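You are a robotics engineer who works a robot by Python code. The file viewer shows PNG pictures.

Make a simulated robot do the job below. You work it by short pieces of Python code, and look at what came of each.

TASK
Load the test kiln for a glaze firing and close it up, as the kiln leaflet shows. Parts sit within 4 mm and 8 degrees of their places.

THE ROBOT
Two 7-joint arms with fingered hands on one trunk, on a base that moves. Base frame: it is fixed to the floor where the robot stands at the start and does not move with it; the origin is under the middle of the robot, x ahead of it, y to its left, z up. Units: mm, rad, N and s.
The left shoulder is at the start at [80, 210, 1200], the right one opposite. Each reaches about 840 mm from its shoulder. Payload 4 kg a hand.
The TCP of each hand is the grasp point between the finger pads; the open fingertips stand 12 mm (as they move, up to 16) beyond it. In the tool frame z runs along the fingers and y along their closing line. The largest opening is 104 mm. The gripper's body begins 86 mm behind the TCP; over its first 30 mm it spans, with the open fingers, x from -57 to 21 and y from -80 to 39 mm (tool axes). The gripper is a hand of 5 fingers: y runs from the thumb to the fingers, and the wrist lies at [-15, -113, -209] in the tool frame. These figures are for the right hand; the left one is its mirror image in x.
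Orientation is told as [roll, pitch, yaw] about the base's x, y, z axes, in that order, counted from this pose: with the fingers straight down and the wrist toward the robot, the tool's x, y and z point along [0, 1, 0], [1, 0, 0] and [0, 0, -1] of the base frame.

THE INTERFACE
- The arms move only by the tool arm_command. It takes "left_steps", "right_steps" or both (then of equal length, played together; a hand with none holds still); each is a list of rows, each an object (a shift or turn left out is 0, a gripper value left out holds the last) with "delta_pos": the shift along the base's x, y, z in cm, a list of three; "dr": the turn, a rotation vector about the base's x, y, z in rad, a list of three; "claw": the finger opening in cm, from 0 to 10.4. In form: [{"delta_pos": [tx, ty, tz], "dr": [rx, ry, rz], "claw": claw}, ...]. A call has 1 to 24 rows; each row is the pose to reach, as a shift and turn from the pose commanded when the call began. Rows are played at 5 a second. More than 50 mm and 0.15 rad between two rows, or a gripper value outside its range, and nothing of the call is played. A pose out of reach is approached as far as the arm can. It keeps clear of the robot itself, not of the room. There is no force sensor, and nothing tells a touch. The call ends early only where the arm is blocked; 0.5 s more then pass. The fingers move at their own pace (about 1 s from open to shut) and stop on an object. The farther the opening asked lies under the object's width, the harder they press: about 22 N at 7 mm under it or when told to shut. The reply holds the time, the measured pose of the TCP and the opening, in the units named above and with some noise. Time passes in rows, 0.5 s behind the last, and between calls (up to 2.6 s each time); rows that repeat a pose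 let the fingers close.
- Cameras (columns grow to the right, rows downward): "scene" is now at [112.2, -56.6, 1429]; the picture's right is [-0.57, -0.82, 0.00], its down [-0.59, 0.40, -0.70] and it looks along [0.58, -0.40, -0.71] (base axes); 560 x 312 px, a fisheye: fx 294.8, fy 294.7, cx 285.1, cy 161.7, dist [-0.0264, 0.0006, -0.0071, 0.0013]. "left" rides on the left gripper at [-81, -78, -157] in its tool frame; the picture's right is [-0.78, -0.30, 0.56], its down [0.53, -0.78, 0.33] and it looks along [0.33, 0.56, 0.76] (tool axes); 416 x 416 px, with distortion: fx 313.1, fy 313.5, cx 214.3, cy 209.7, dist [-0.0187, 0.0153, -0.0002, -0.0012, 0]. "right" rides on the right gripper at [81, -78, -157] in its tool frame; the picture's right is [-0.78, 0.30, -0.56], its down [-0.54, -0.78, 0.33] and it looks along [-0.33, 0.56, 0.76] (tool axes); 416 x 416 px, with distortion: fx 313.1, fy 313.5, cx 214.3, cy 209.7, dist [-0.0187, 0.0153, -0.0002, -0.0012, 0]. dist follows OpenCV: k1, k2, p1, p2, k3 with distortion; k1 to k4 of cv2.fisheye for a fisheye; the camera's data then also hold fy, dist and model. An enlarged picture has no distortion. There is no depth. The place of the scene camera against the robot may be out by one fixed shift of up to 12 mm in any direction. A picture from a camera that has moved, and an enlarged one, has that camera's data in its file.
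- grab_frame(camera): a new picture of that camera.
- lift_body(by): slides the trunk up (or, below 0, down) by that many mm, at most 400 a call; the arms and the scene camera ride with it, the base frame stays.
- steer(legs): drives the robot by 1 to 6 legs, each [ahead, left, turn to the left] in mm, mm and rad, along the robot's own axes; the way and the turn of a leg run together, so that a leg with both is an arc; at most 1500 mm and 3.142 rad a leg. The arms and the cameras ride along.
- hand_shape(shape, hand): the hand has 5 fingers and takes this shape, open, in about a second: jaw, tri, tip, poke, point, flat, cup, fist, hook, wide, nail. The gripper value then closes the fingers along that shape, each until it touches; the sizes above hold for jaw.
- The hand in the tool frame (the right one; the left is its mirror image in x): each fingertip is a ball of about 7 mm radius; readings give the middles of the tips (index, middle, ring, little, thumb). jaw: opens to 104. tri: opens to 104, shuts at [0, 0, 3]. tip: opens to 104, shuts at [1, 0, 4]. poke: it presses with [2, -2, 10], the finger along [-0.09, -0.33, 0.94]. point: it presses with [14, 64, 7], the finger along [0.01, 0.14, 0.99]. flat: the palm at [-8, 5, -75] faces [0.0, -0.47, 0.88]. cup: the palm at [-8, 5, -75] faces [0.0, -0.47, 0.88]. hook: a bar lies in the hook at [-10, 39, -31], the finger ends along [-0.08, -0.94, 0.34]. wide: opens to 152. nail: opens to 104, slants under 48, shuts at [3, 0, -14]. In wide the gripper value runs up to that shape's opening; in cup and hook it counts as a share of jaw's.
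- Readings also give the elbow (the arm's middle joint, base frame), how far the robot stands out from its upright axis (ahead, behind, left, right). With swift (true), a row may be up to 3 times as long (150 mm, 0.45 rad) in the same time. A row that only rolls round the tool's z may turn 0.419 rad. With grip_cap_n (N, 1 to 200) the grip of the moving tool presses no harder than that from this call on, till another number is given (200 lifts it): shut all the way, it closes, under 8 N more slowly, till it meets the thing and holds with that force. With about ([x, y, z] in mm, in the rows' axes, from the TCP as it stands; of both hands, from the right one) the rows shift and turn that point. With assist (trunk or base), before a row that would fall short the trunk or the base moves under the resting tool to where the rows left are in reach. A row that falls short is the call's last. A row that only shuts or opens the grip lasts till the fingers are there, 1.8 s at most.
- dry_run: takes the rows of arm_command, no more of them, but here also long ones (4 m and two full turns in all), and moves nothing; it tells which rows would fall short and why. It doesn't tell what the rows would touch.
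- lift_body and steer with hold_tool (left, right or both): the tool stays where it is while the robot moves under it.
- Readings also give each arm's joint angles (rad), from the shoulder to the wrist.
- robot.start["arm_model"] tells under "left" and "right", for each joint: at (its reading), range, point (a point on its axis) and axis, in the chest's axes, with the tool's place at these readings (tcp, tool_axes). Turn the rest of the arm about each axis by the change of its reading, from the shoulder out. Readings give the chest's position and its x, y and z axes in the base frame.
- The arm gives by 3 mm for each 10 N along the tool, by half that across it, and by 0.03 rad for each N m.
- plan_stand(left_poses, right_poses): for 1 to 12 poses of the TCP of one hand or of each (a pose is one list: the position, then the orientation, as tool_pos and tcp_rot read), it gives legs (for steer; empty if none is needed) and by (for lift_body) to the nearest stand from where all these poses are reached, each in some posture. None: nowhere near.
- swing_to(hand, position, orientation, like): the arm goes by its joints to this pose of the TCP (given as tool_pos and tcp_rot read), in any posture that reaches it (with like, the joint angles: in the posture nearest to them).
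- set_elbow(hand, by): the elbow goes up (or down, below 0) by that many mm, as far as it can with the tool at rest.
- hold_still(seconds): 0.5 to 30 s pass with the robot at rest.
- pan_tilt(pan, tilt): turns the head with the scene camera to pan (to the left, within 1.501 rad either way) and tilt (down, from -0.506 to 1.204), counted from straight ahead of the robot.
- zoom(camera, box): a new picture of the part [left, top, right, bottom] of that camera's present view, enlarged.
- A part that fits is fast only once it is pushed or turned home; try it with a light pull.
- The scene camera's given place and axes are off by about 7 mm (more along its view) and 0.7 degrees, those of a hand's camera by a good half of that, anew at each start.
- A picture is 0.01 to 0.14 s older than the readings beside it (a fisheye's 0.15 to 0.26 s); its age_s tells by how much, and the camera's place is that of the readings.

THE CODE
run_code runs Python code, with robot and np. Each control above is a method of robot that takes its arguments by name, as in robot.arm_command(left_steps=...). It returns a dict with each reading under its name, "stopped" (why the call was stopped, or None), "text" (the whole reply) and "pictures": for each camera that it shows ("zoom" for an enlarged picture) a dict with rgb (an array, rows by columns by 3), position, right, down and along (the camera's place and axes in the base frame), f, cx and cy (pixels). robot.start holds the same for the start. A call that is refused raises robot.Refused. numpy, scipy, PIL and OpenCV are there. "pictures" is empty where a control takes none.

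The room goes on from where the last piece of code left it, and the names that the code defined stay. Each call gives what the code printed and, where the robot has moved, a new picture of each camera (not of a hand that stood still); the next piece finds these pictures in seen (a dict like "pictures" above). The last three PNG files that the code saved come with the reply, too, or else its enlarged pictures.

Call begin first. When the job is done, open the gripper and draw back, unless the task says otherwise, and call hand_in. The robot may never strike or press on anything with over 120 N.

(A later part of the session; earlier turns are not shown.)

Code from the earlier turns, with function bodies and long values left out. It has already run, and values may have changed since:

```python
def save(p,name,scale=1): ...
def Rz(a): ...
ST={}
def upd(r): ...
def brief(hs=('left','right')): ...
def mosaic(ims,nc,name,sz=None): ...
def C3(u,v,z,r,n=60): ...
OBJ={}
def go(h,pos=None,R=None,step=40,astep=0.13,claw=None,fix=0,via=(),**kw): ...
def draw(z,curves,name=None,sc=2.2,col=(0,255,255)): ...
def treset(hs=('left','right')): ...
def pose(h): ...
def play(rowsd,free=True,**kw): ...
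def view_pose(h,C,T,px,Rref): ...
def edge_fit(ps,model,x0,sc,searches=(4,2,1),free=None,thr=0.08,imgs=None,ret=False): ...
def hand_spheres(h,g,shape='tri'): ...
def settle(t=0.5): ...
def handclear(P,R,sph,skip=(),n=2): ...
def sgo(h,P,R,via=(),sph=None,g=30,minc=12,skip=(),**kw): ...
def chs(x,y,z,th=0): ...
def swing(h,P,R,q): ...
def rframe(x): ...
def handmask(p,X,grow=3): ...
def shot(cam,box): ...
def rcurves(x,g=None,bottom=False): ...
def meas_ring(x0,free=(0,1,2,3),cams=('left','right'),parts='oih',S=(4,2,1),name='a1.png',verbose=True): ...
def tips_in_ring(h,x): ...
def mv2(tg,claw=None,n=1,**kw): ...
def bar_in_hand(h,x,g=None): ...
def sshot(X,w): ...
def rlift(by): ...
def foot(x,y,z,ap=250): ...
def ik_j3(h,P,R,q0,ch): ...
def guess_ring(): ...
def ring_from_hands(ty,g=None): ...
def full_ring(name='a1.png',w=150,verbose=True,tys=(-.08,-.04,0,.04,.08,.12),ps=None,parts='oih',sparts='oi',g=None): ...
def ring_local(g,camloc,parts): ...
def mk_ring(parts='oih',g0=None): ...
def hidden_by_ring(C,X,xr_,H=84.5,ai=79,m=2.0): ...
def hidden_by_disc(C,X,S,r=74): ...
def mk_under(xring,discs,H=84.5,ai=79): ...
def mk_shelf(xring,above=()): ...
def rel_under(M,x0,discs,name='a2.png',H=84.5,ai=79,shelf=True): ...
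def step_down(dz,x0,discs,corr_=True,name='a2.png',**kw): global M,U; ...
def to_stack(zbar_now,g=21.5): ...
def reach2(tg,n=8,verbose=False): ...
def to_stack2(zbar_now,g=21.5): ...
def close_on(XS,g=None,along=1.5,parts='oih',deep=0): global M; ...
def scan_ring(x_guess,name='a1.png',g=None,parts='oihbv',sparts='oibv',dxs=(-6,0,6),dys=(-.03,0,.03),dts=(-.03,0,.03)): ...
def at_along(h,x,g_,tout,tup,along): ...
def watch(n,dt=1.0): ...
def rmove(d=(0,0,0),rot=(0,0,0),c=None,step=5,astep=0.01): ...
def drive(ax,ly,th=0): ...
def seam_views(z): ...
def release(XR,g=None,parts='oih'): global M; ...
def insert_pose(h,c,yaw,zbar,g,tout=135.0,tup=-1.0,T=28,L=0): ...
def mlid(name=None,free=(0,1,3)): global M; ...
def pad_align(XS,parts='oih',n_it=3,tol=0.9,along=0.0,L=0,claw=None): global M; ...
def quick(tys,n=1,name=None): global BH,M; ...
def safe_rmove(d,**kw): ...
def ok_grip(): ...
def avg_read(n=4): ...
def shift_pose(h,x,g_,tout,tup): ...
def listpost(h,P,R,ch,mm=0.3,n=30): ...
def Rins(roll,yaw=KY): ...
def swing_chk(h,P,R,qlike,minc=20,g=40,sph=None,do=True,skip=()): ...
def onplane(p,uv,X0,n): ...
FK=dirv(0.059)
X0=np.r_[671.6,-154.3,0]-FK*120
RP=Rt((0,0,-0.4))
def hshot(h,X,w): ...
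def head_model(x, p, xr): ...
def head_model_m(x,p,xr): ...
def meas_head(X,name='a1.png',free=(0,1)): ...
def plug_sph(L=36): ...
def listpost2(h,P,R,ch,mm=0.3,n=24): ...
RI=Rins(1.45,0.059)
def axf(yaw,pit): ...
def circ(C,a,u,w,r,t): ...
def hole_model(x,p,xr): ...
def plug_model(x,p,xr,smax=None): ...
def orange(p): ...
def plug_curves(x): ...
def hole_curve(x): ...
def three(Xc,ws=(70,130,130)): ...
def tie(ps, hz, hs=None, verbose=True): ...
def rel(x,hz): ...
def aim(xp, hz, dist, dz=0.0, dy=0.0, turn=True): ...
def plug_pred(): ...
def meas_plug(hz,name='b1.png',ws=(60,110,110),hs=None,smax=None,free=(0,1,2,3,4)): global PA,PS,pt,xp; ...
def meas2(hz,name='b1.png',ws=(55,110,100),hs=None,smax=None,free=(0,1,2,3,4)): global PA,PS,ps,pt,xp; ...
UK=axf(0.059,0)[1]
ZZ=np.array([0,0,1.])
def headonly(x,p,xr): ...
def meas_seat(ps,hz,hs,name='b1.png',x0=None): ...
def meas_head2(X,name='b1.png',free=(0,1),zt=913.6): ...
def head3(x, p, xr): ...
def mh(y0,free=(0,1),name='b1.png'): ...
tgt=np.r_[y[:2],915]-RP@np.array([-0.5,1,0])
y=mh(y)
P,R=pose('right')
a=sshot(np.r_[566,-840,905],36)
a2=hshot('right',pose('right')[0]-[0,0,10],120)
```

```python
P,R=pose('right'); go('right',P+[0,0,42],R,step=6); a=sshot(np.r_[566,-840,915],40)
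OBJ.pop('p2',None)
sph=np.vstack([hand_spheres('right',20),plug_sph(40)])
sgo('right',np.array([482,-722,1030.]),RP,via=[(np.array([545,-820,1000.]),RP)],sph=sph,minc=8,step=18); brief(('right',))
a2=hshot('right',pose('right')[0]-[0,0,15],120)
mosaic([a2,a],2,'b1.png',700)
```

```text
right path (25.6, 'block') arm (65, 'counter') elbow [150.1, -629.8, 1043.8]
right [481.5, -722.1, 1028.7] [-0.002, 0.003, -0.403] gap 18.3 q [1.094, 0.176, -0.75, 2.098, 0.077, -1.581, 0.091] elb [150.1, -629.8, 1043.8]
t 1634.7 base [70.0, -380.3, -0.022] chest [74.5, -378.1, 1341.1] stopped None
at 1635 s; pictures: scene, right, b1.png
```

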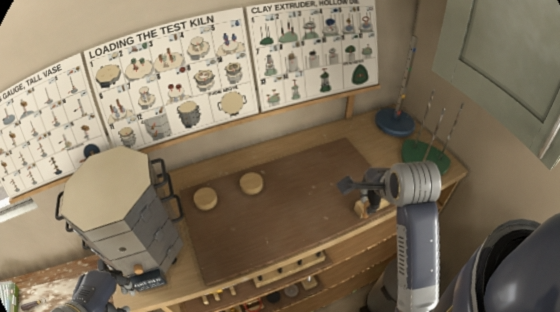

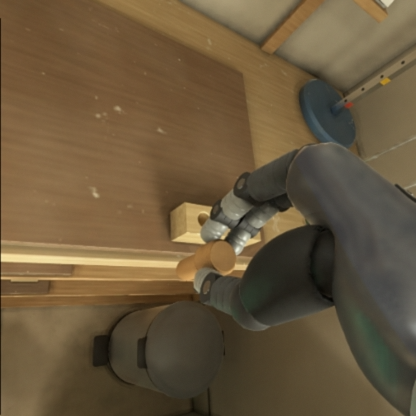

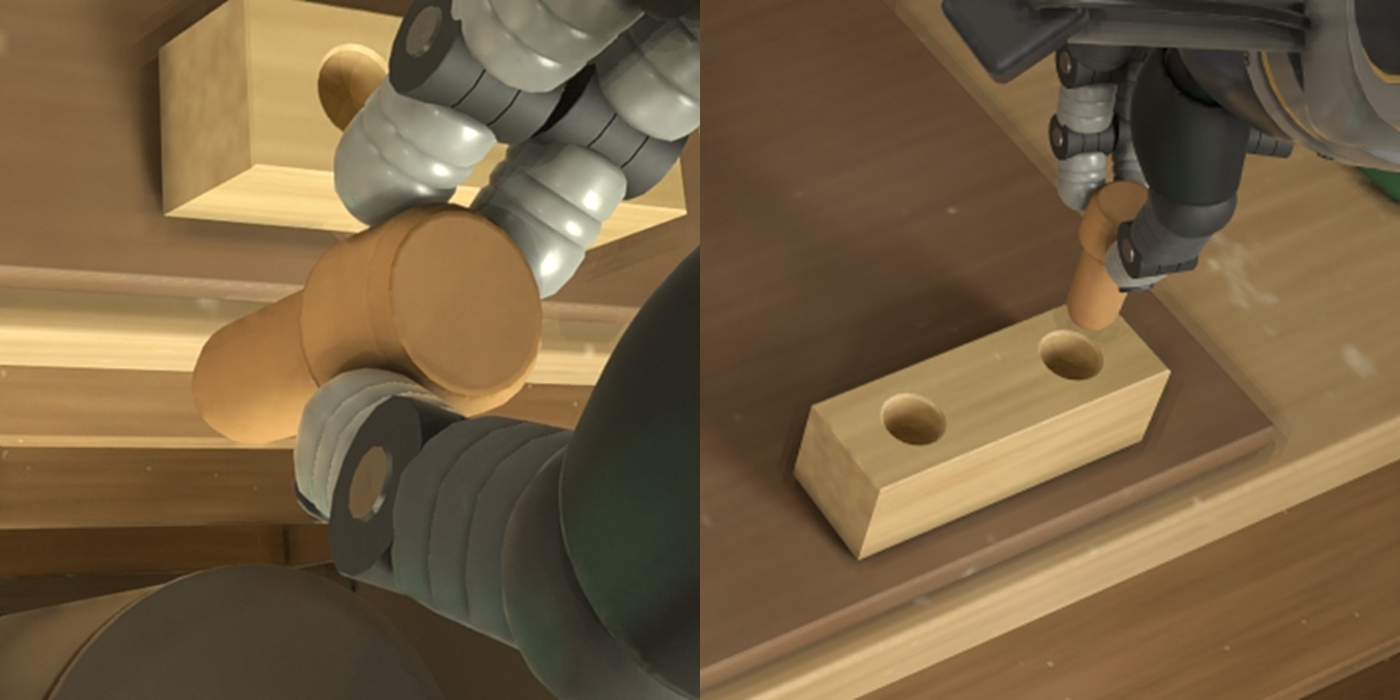

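```python
d=Rz(0.022)@np.array([-68,355,0.]); print(d); drive(d[0],d[1],0.012); brief()
swing_chk('right',np.array([480,-370,1075.]),RI,[0.438,-0.344,-0.143,1.726,0.771,0.377,0.672],sph=sph,do=False)
a2=hshot('right',pose('right')[0]-[0,0,15],120); save(a2,'b1.png')
```

```text
[-75.793 353.418   0.   ]
left [341.9, 184.0, 1061.5] [0.006, -0.204, -0.316] gap 20.9 q [1.855, 1.267, -2.154, 2.459, 0.443, -0.728, 0.658] elb [-10.6, 457.7, 1259.7]
right [414.8, -363.0, 1029.6] [0.001, 0.006, -0.385] gap 17.7 q [1.1, 0.173, -0.747, 2.098, 0.086, -1.58, 0.087] elb [85.2, -276.4, 1043.3]
t 1637.6 base [0.5, -24.8, -0.005] chest [3.9, -25.8, 1339.4] stopped None
right q1 [ 0.55 -0.33 -0.25  1.77  0.88  0.33  0.52] margin 0.8 elbow [ -21. -178. 1062.] worst (18, 'ring1')
at 1638 s; pictures: scene, right, left, b1.png
```

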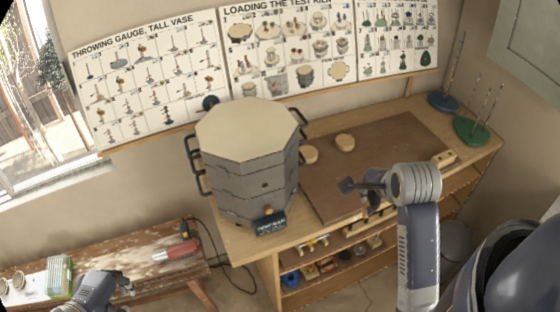

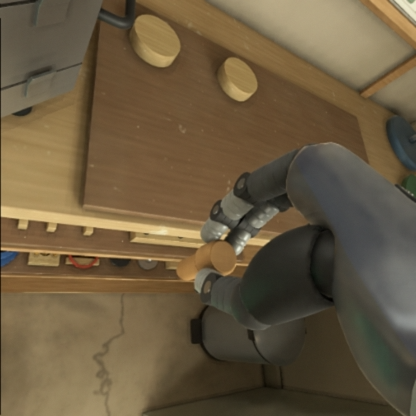

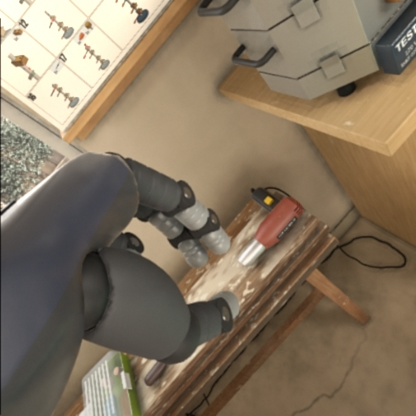

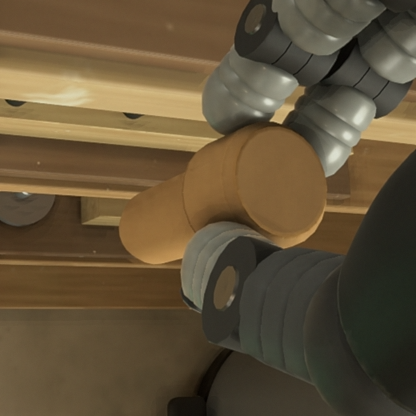

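```python
for Pt in [(490,-370,1060),(460,-430,1075),(450,-450,1075),(470,-470,1060),(440,-400,1075)]:
    for ql in ([0.438,-0.344,-0.143,1.726,0.771,0.377,0.672],[0.73,-0.1,-0.37,1.69,0.64,0.31,0.73]):
        try: swing_chk('right',np.array(Pt,float),RI,ql,sph=sph,do=False)
        except AssertionError as e: print(Pt,'no')
```

```text
right q1 [ 0.53 -0.29 -0.25  1.69  0.86  0.37  0.56] margin 0.86 elbow [ -12. -186. 1058.] worst (14, 'ring1')
right q1 [ 0.73 -0.31 -0.39  1.69  0.69  0.33  0.68] margin 0.84 elbow [  -6. -168. 1060.] worst (34, 'ring1')
right q1 [ 0.29 -0.31  0.16  1.76  0.64  0.22  0.89] margin 0.8 elbow [ -25. -199. 1060.] worst (66, 'ring1')
right q1 [ 0.51 -0.3   0.01  1.76  0.31  0.19  1.17] margin 0.8 elbow [ -15. -181. 1060.] worst (95, 'ring1')
right q1 [ 0.15 -0.32  0.34  1.76  0.56  0.21  1.03] margin 0.81 elbow [ -31. -211. 1061.] worst (80, 'ring1')
right q1 [ 0.35 -0.3   0.21  1.76  0.2   0.18  1.34] margin 0.81 elbow [ -21. -194. 1060.] worst (112, 'ring1')
right q1 [ 0.01 -0.23  0.5   1.64  0.4   0.22  1.19] margin 0.92 elbow [  -6. -224. 1052.] worst (90, 'ring1')
right q1 [ 0.3  -0.21  0.28  1.64  0.03  0.2   1.5 ] margin 0.93 elbow [   5. -206. 1050.] worst (125, 'ring1')
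right q1 [ 0.36 -0.42  0.04  1.83  0.69  0.29  0.81] margin 0.73 elbow [ -51. -185. 1074.] worst (51, 'ring1')
right q1 [ 0.57 -0.42 -0.09  1.83  0.35  0.25  1.09] margin 0.73 elbow [ -39. -160. 1074.] worst (88, 'ring1')
at 1638 s; pictures: none, as the robot has not moved
```

```python
swing_chk('right',np.array([460,-430,1075.]),RI,[0.35,-0.31,0.1,1.76,0.55,0.22,0.97],sph=sph)
P,R=pose('right'); a2=hshot('right',P+R@[0,0,15],120)
Pv,Rv=view_pose('left',np.array([445,140,1080.]),np.array([530,-162,1038.]),(300,110),Rins(-0.7,-1.2))
print(Pv); sgo('left',Pv,Rv,g=21,minc=30,step=25,astep=0.08); treset(('left',)); settle(); brief()
ps=three(X0+[0,0,1035],(50,200,100))
for k,p in enumerate(ps):
    x,i=edge_fit([p],hole_model,[0,1035,9.25,0],[1]*4,(5,2,1),free=[0,1] if k<2 else [3,1],thr=0.06); print(x.round(2),i)
mosaic([a2]+ps,4,'b1.png',500)
```

```text
right q1 [ 0.36 -0.31  0.11  1.76  0.55  0.21  0.97] margin 0.8 elbow [ -22. -194. 1060.] worst (75, 'ring1')
right want [ 0.36 -0.31  0.11  1.76  0.55  0.21  0.97]
right [460.2, -429.7, 1075.9] [1.569, -0.12, -1.51] gap 19.1 q [0.328, -0.316, 0.129, 1.773, 0.62, 0.218, 0.895] elb [-24.3, -196.8, 1061.8]
t 1641.3 base [0.5, -24.8, -0.007] chest [2.3, -26.6, 1339.7] stopped None
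[523.231   5.174 966.619]
left path (50.9, 'ring1') arm (218, 'ring1') elbow [322.1, 342.8, 1255.6]
left [523.2, 1.6, 966.8] [-0.78, -0.48, -0.703] gap 20.9 q [0.552, 1.239, -2.318, 0.958, 0.557, 0.901, 1.412] elb [322.1, 342.8, 1255.6]
right [460.2, -431.2, 1075.1] [1.567, -0.121, -1.509] gap 18.0 q [0.363, -0.319, 0.106, 1.778, 0.567, 0.209, 0.942] elb [-23.8, -192.8, 1060.7]
t 1644.9 base [0.5, -24.8, -0.007] chest [4.2, -27.4, 1338.9] stopped None
[  -0.73 1035.61    9.25    0.  ] (29, 48, [48])
[   0.   1035.      9.25    0.  ] (0, 0, [0])
[   0.   1035.41    9.25   -0.16] (45, 48, [48])
at 1646 s; pictures: scene, right, left, b1.png
```

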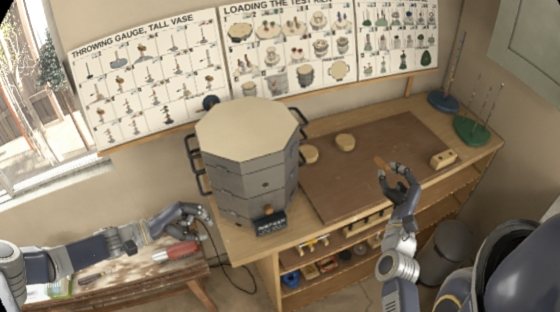

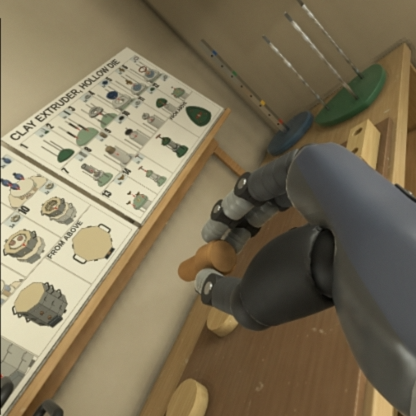

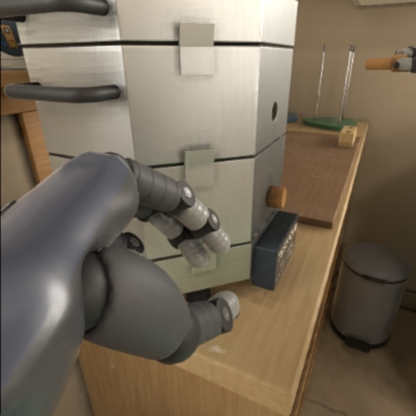

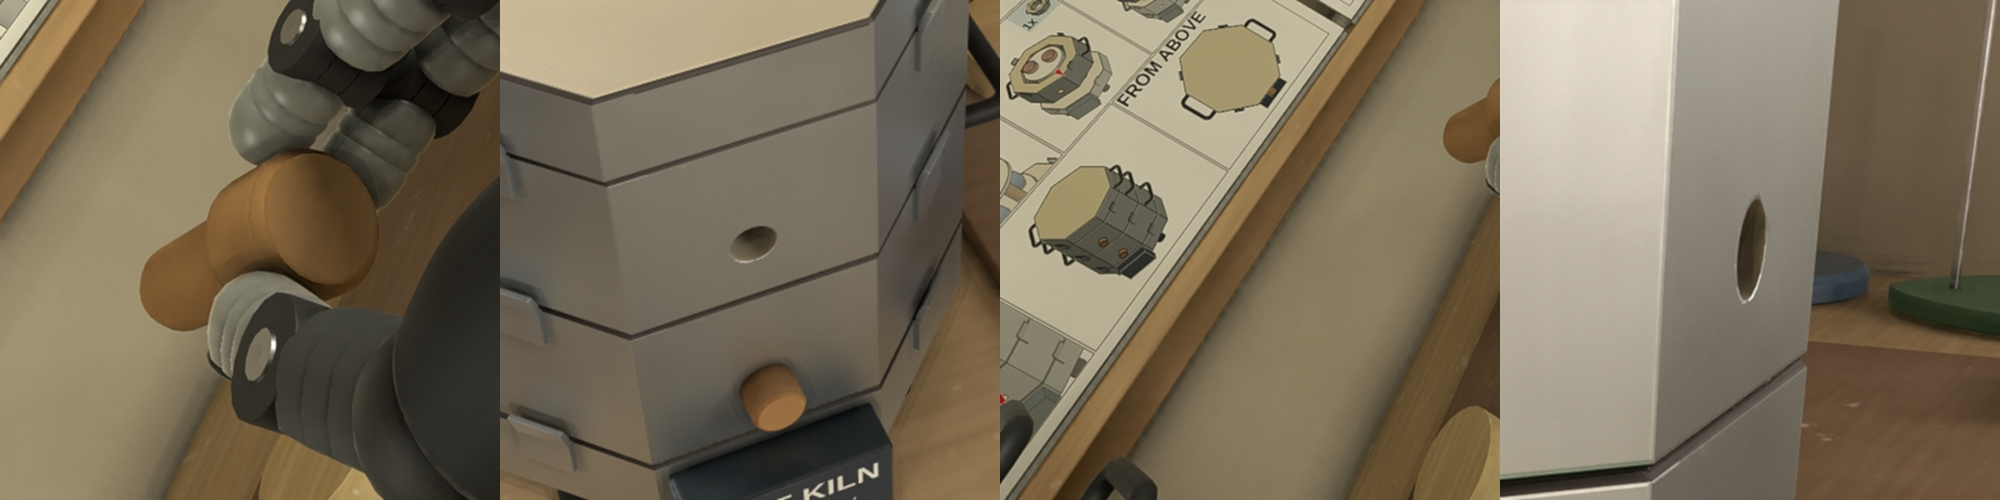

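```python
Pp=np.array([476,-166.5,1038.])
sgo('right',Pp,RI,via=[(np.array([466,-260,1055.]),RI)],sph=sph,minc=15,step=22); brief(('right',))
PS=np.array([-1.5,1.5,13.5]); PA=np.array([-0.05,-0.05,1]); PA/=np.linalg.norm(PA)
x0=plug_pred(); ps=three((x0[:3]+X0+[0,0,1035])/2,(60,130,130)); pt=tie(ps,1035.3); x0=plug_pred()
xp2,i=edge_fit(pt,plug_model,x0,[1,1,1,.02,.02,1,1,1,1,1],(5,3,1.5,0.8),free=[0,1,2,3,4],thr=0.08,imgs=[orange(p) for p in pt]); print(i); rel(xp2,1035.3)
P,R=pose('right'); print('in hand',(R.T@(xp2[:3]-P)).round(2),(R.T@axf(xp2[3],xp2[4])[0]).round(3),ST['right_finger_gap'])
mosaic([draw(p,plug_curves(xp2)+[hole_curve([0,1035.3,9.25,0])],sc=660/p['rgb'].shape[0]) for p in pt],3,'b1.png')
```

```text
right path (20.4, 'ring1') arm (241, 'ring1') elbow [-23.5, -147.9, 1072.3]
right [476.8, -166.3, 1038.4] [1.575, -0.126, -1.514] gap 19.1 q [0.836, -0.438, -1.075, 1.497, 0.867, 0.946, 0.302] elb [-23.5, -147.9, 1072.3]
t 1648.9 base [0.5, -24.8, -0.007] chest [5.3, -26.4, 1338.1] stopped None
 hole [  -0.61 1035.63    9.25    0.  ] (37, 45, [45])
 hole [  -0.59 1034.76    9.25    0.  ] (48, 48, [48])
 hole [   0.   1035.39    9.25    0.06] (46, 48, [48])
(142, 184, [64, 55, 65])
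shoulder [-62.2   -3.84   1.09] tip [-26.25  -3.83  -0.82] dyaw,pitch deg [ 0.   -3.04] dims [ 8.52 36.   11.42 15.44  8.29]
in hand [-2.49  2.81 13.16] [-0.056 -0.009  0.998] 19.1
at 1650 s; pictures: scene, right, b1.png
```

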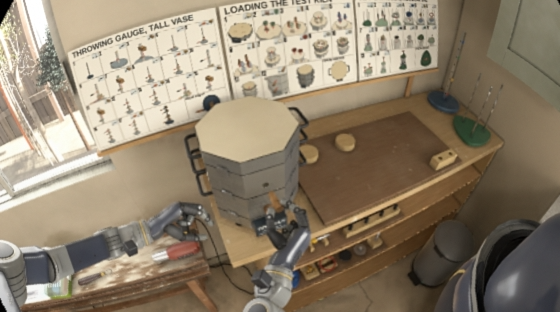

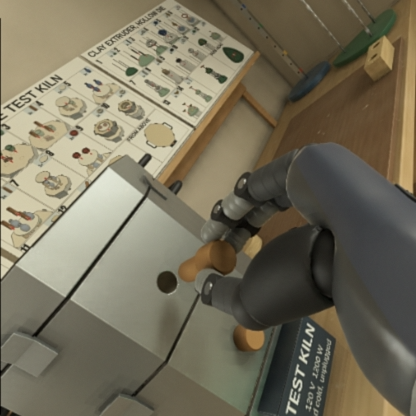

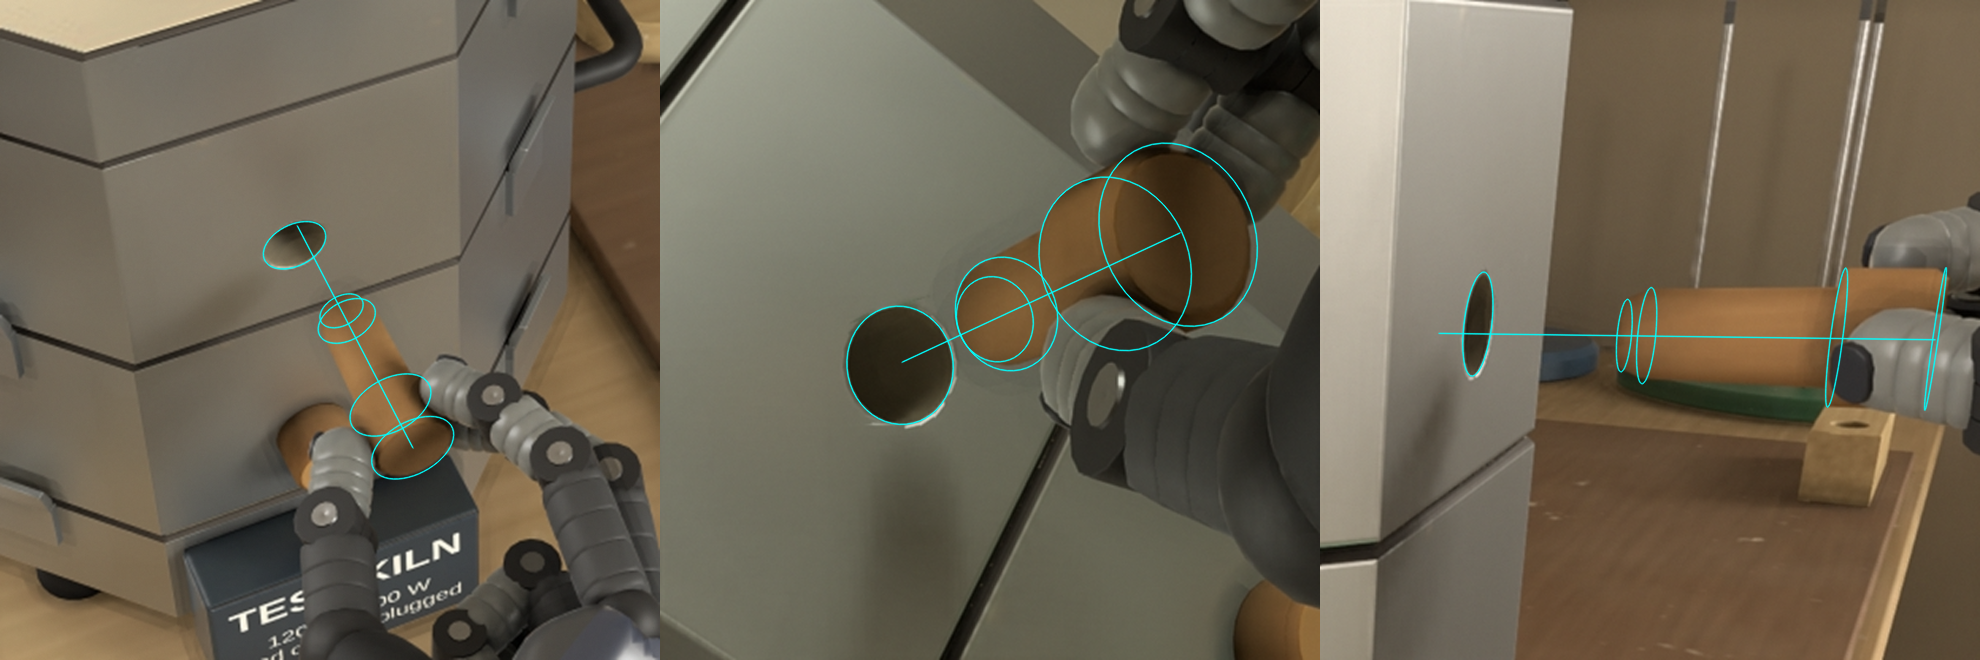

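```python
xp=xp2.copy(); P,R=pose('right'); PS=R.T@(xp[:3]-P); PA=R.T@axf(xp[3],xp[4])[0]
HS2=[np.array([-0.61,1035.63,9.25,0]),np.array([-0.59,1034.76,9.25,0]),np.array([0,1035.39,9.25,0.06])]
r=upd(robot.set_elbow(hand='right',by=-18)); treset(('right',)); avg_read(2); brief(('right',))
Pn,Rn=aim(plug_pred(),1035.3,46); go('right',Pn,Rn,step=8,astep=0.03); brief(('right',))
meas_plug(1035.3,ws=(50,110,100))
```

```text
right [476.7, -166.4, 1038.0] [1.574, -0.125, -1.514] gap 19.1 q [0.648, -0.314, -1.051, 1.494, 1.068, 1.061, 0.211] elb [-9.6, -186.5, 1060.1]
t 1651.2 base [0.5, -24.8, -0.007] chest [4.5, -26.2, 1339.6] stopped None
right [493.0, -161.3, 1036.7] [1.626, -0.122, -1.523] gap 19.1 q [0.747, -0.206, -1.232, 1.398, 1.129, 1.157, 0.255] elb [19.3, -202.8, 1047.0]
t 1652.2 base [0.5, -24.8, -0.007] chest [4.7, -26.2, 1339.6] stopped None
 hole [  -0.69 1035.53    9.25    0.  ] (39, 45, [45])
 hole [  -0.8  1034.94    9.25    0.  ] (30, 33, [33])
 hole [   0.   1035.35    9.25   -0.03] (45, 48, [48])
(138, 178, [66, 54, 58])
shoulder [-46.02   0.89  -0.11] tip [-10.02   0.94  -0.39] dyaw,pitch deg [ 0.08 -0.45] dims [ 8.52 36.   11.42 15.44  8.29]
in hand S [-2.58  2.44 12.85] axis [-0.061 -0.013  0.998] gap 19.1
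at 1653 s; pictures: scene, right, b1.png
```

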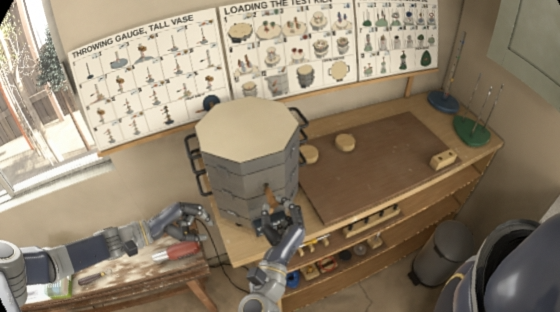

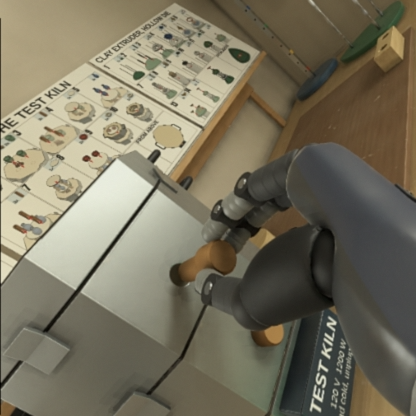

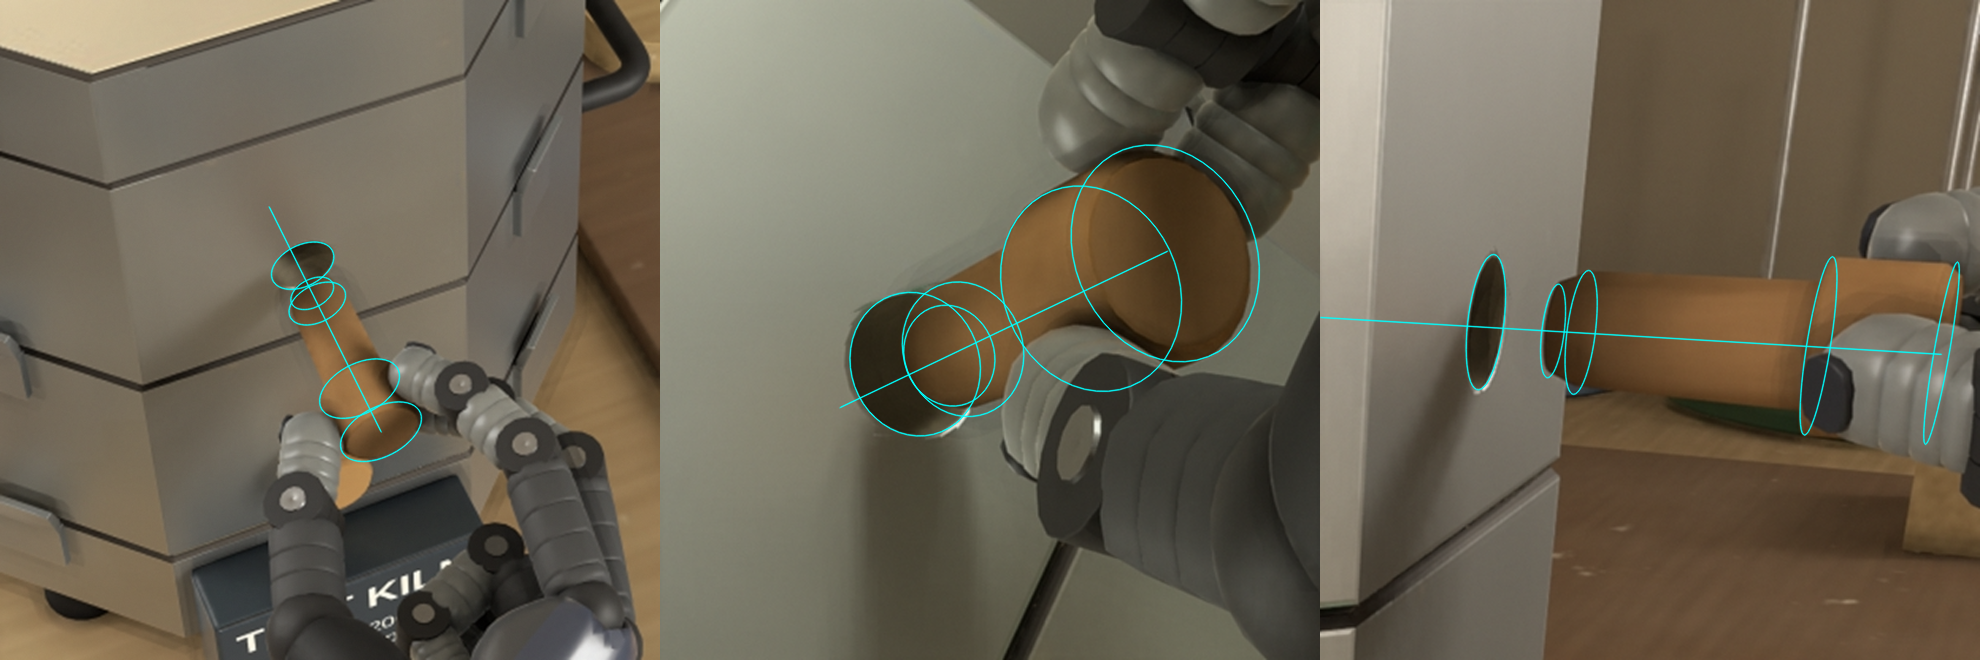

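```python
P,R=pose('right'); d=-0.8*UK+0.1*ZZ
go('right',P+d+FK*22,R,via=[(P+d+FK*4,R)],step=4)
meas2(1035.3,hs=HS2,smax=20); brief(('right',))
```

```text
hole [  -0.61 1035.63    9.25    0.  ] None
 hole [  -0.59 1034.76    9.25    0.  ] None
 hole [   0.   1035.39    9.25    0.06] None
(47, 51, [26, 25])
shoulder [-22.21  -1.35  -2.18] tip [12.98  0.44  5.22] dyaw,pitch deg [ 2.92 11.86] dims [ 8.52 36.   11.42 15.44  8.29]
in hand S [-4.55  2.94 16.11] axis [ 0.157 -0.035  0.987] gap 17.5
right [513.5, -161.7, 1036.2] [1.626, -0.122, -1.523] gap 17.5 q [1.044, -0.138, -1.557, 1.353, 1.201, 1.171, 0.229] elb [41.0, -214.5, 1043.6]
t 1656.2 base [0.5, -24.8, -0.007] chest [3.8, -27.2, 1340.6] stopped None
at 1656 s; pictures: scene, right, b1.png
```

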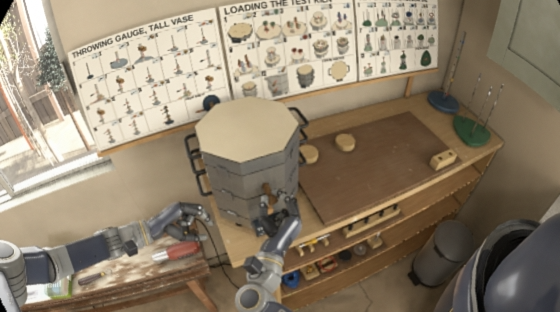

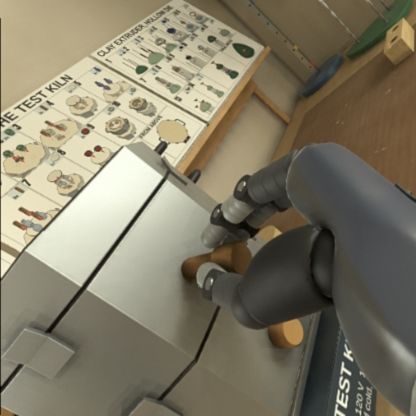

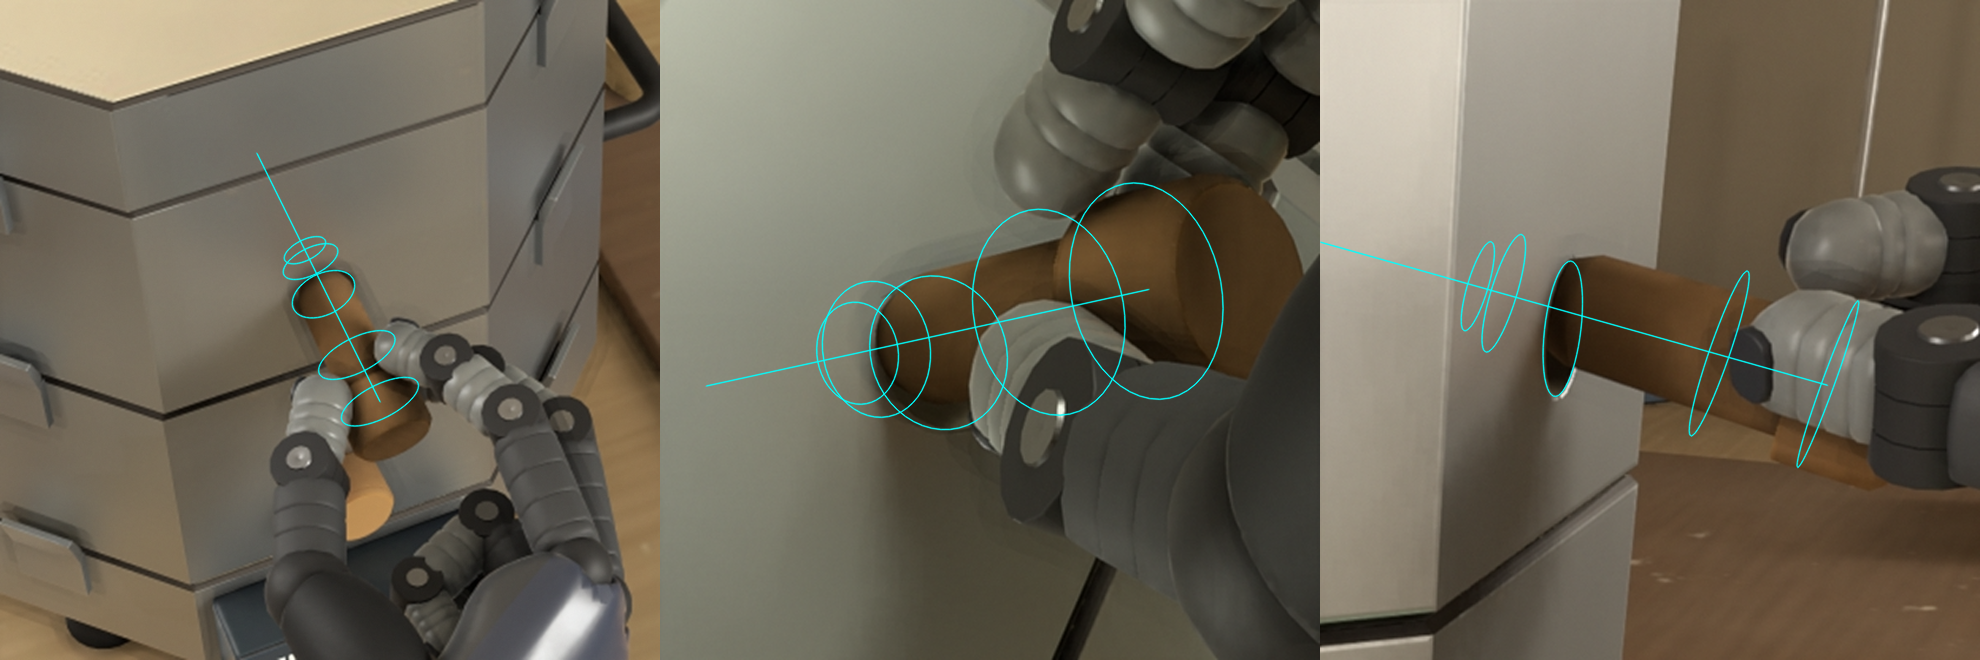

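```python
Hn=X0+np.array([0,0,1035.3])
ps=[sshot(Hn-FK*25,42),hshot('right',Hn-FK*25,120),hshot('left',Hn-FK*30,100)]
pt=tie(ps,1035.3,HS2,False)
x0=xp.copy(); x0[3]=0.059+0.03; x0[4]=0.22; a=axf(x0[3],x0[4])[0]; x0[:3]=Hn+FK*1.5+ZZ*2.5-a*36
xq,i=edge_fit(pt,lambda x,p,xr:plug_model(x,p,xr,29),x0,[1,1,1,.02,.02,1,1,1,1,1],(3,1.5,0.8),free=[0,1,2,3,4],thr=0.08,imgs=[orange(p) for p in pt]); print(i); rel(xq,1035.3)
P,R=pose('right'); print('in hand',(R.T@(xq[:3]-P)).round(2),(R.T@axf(xq[3],xq[4])[0]).round(3),ST['right_finger_gap'])
mosaic([draw(p,plug_curves(xq)+[hole_curve([0,1035.3,9.25,0])],sc=660/p['rgb'].shape[0]) for p in pt],3,'b1.png')
mosaic(ps,3,'b2.png',660)
for k in ST:
    if 'right' in k: print(k,ST[k])
```

```text
(91, 122, [45, 40, 37])
shoulder [-33.91  -1.01  -4.64] tip [1.18 1.09 3.1 ] dyaw,pitch deg [ 3.42 12.42] dims [ 8.52 36.   11.42 15.44  8.29]
in hand [-6.32  2.43  4.29] [ 0.168 -0.042  0.985] 17.5
right_tool_pos [513.5, -161.7, 1036.2]
right_tcp_rot [1.626, -0.122, -1.523]
right_finger_gap 17.5
right_shape tri
right_fingertips [[8.7, 13.1, 3.3], [-8.9, 16.7, 3.8], [-25.2, -4.0, -64.8], [-37.1, -6.3, -71.3], [1.0, -10.9, 1.1]]
right_joint angles [1.044, -0.138, -1.557, 1.353, 1.201, 1.171, 0.229]
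right_elbow [41.0, -214.5, 1043.6]
right joints allow a turn about the tool's z of [1.571, -6.283]
stopped in row 4 (right hand) the arm was blocked; the commanded pose is now the measured one
right hand out of reach, approached as far as the arm can row 1
at 1656 s; pictures: b1.png, b2.png
```

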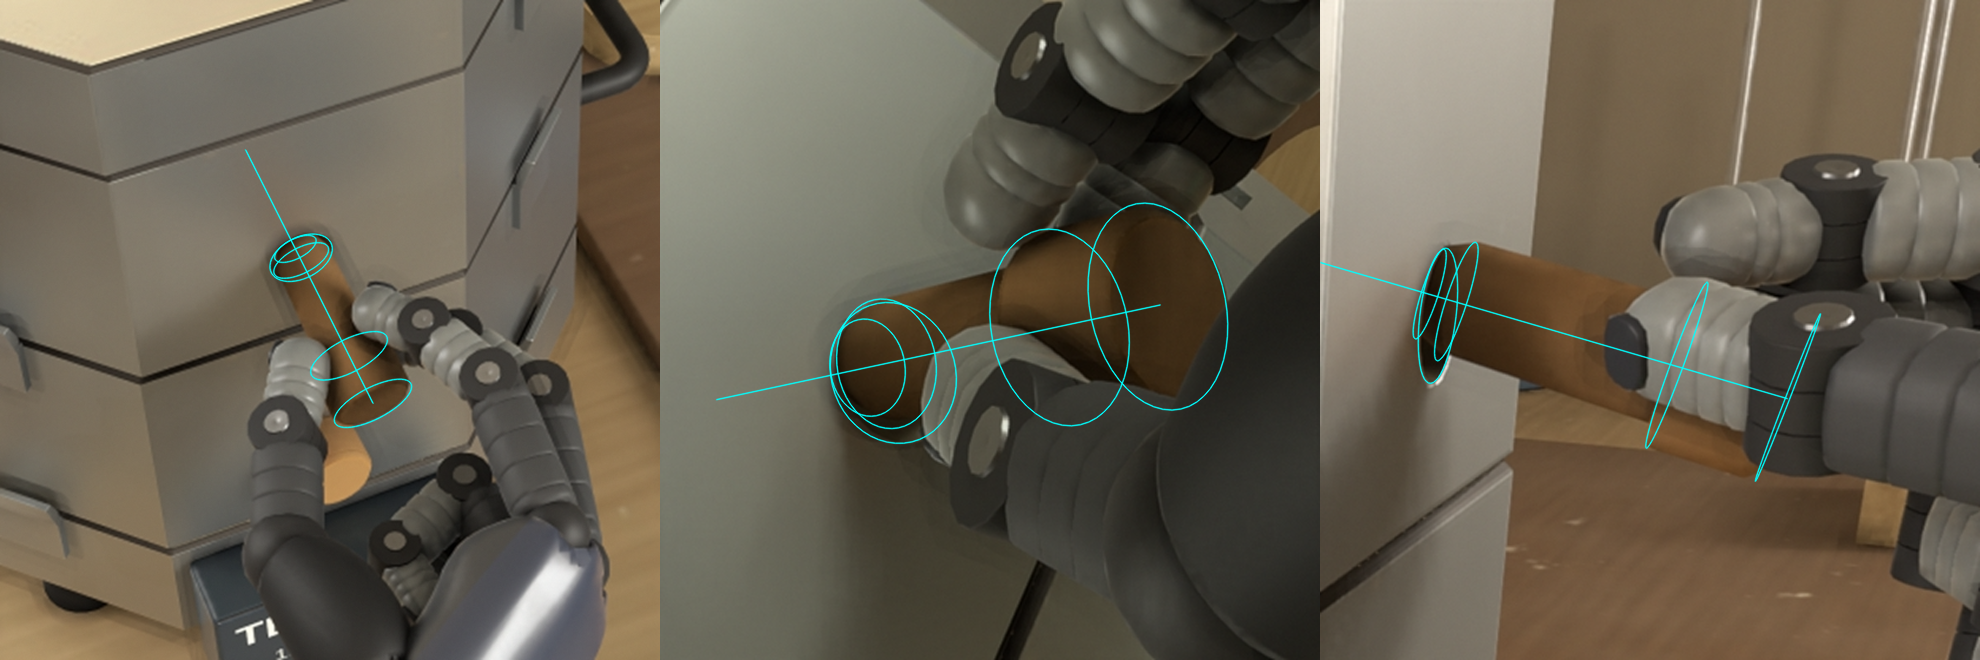

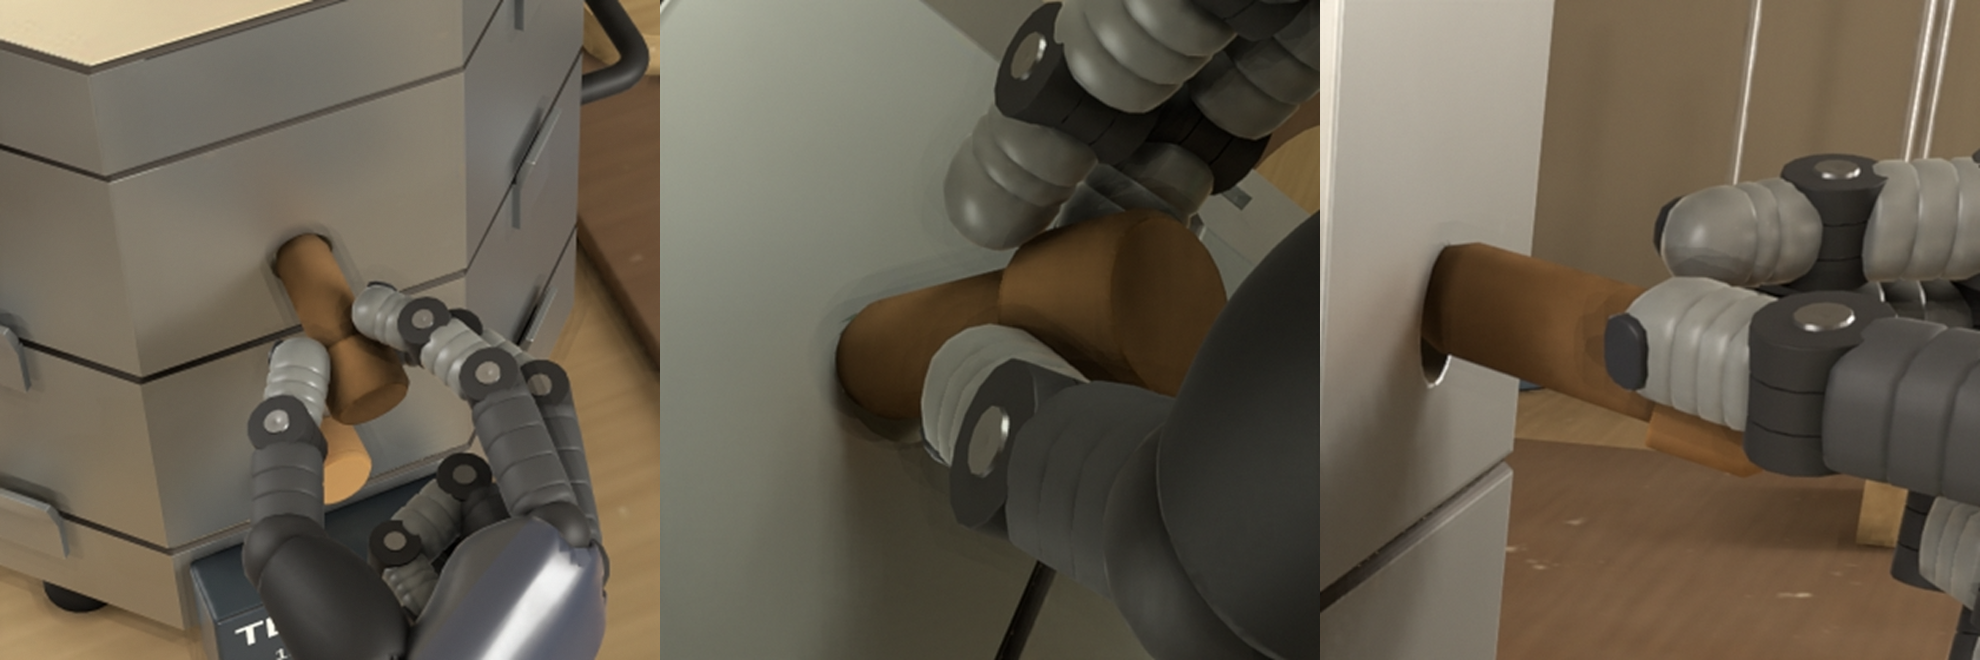

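```python
xp=xq.copy(); P,R=pose('right'); PS=R.T@(xp[:3]-P); PA=R.T@axf(xp[3],xp[4])[0]
def track(hz=1035.3,hs=HS2,name='b1.png',S=(4,2,1)):
    global xp,PS,PA,pt,ps
    Hn=X0+np.array([0,0,hz]); x0=plug_pred(); out=-(x0[:3]-Hn)@FK
    ps=[sshot(Hn-FK*25,42),hshot('right',Hn-FK*25,120),hshot('left',Hn-FK*30,100)]; pt=tie(ps,hz,hs,False)
    sm=None if out>38 else min(max(out-3,7),30)
    xp,i=edge_fit(pt,lambda x,p,xr:plug_model(x,p,xr,sm),x0,[1,1,1,.02,.02,1,1,1,1,1],S,free=[0,1,2,3,4],thr=0.08,imgs=[orange(p) for p in pt]); print(i); rel(xp,hz)
    P,R=pose('right'); PS=R.T@(xp[:3]-P); PA=R.T@axf(xp[3],xp[4])[0]; print('in hand S',PS.round(2),'axis',PA.round(3),'gap',ST['right_finger_gap'],ST['right_fingertips'][:2],ST['right_fingertips'][4],'q',ST['right_joint angles'])
    mosaic([draw(p,plug_curves(xp)+[hole_curve([0,hz,9.25,0])],sc=660/p['rgb'].shape[0]) for p in pt],3,name)
Pn,Rn=aim(xp,1035.3,39.5)
print(Pn-P, handclear(Pn+FK*22,Rn,hand_spheres('right',17),n=3))
go('right',Pn,Rn,via=[(P-FK*4.5,R)],step=2.5,astep=0.035); track()
```

```text
[-4.12   0.99   5.475] [(6, 'ring1'), (98, 'box'), (98, 'kiln')]
(105, 161, [56, 51, 54])
shoulder [-38.82   0.66  -0.32] tip [-2.88 -0.51 -2.14] dyaw,pitch deg [-1.87 -2.91] dims [ 8.52 36.   11.42 15.44  8.29]
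in hand S [-6.81  2.16  4.97] axis [ 0.112 -0.016  0.994] gap 15.6 [[8.1, 11.9, 4.1], [-8.0, 15.1, 4.1]] [0.1, -11.1, 1.6] q [1.073, -0.274, -1.513, 1.504, 1.309, 1.093, -0.131]
at 1659 s; pictures: scene, right, b1.png
```

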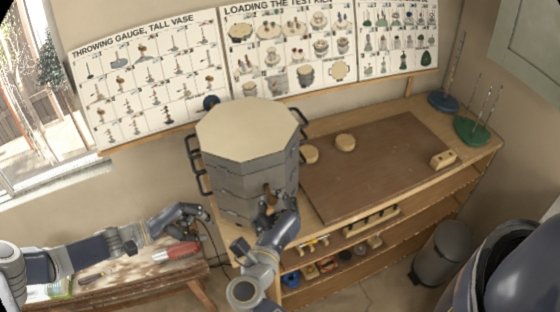

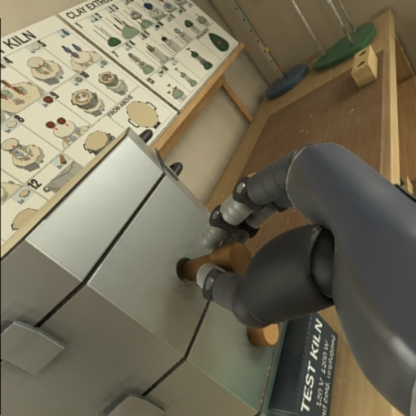

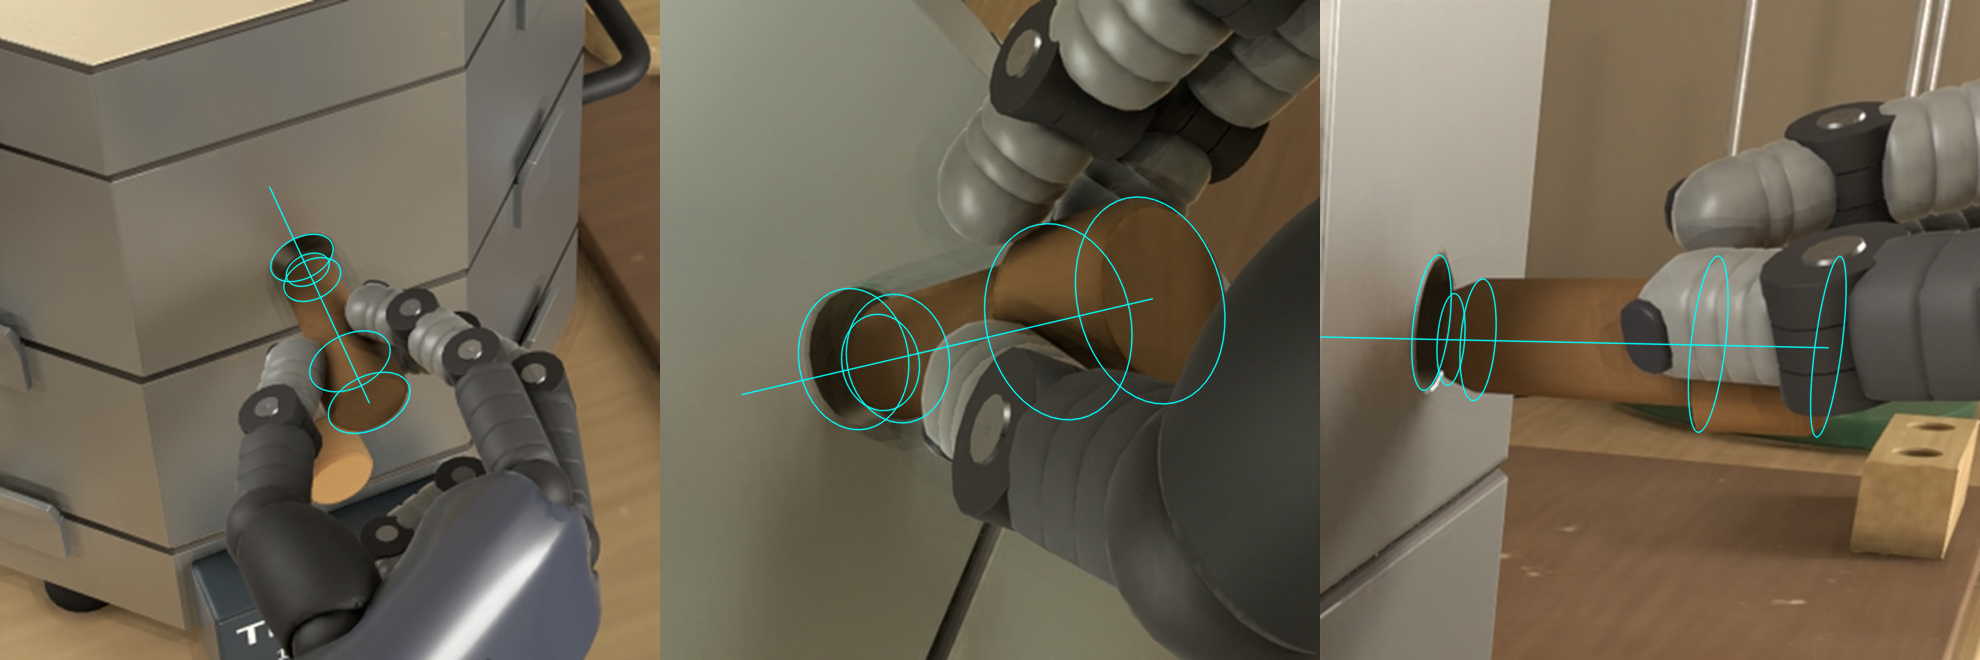

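```python
P,R=pose('right'); d=0.4*UK+1.8*ZZ
go('right',P+d+FK*7,R,via=[(P+d+FK*0.5,R)],step=1.5); track()
```

```text
(91, 124, [48, 36, 40])
shoulder [-31.35   1.72   0.45] tip [ 4.48 -0.23 -2.48] dyaw,pitch deg [-3.13 -4.66] dims [ 8.52 36.   11.42 15.44  8.29]
in hand S [-7.36  1.7   5.14] axis [0.079 0.002 0.997] gap 14.9 [[8.8, 12.9, 3.3], [-9.3, 16.2, 3.1]] [-0.1, -11.9, 1.9] q [1.162, -0.29, -1.573, 1.489, 1.293, 1.066, -0.134]
at 1660 s; pictures: scene, right, b1.png
```

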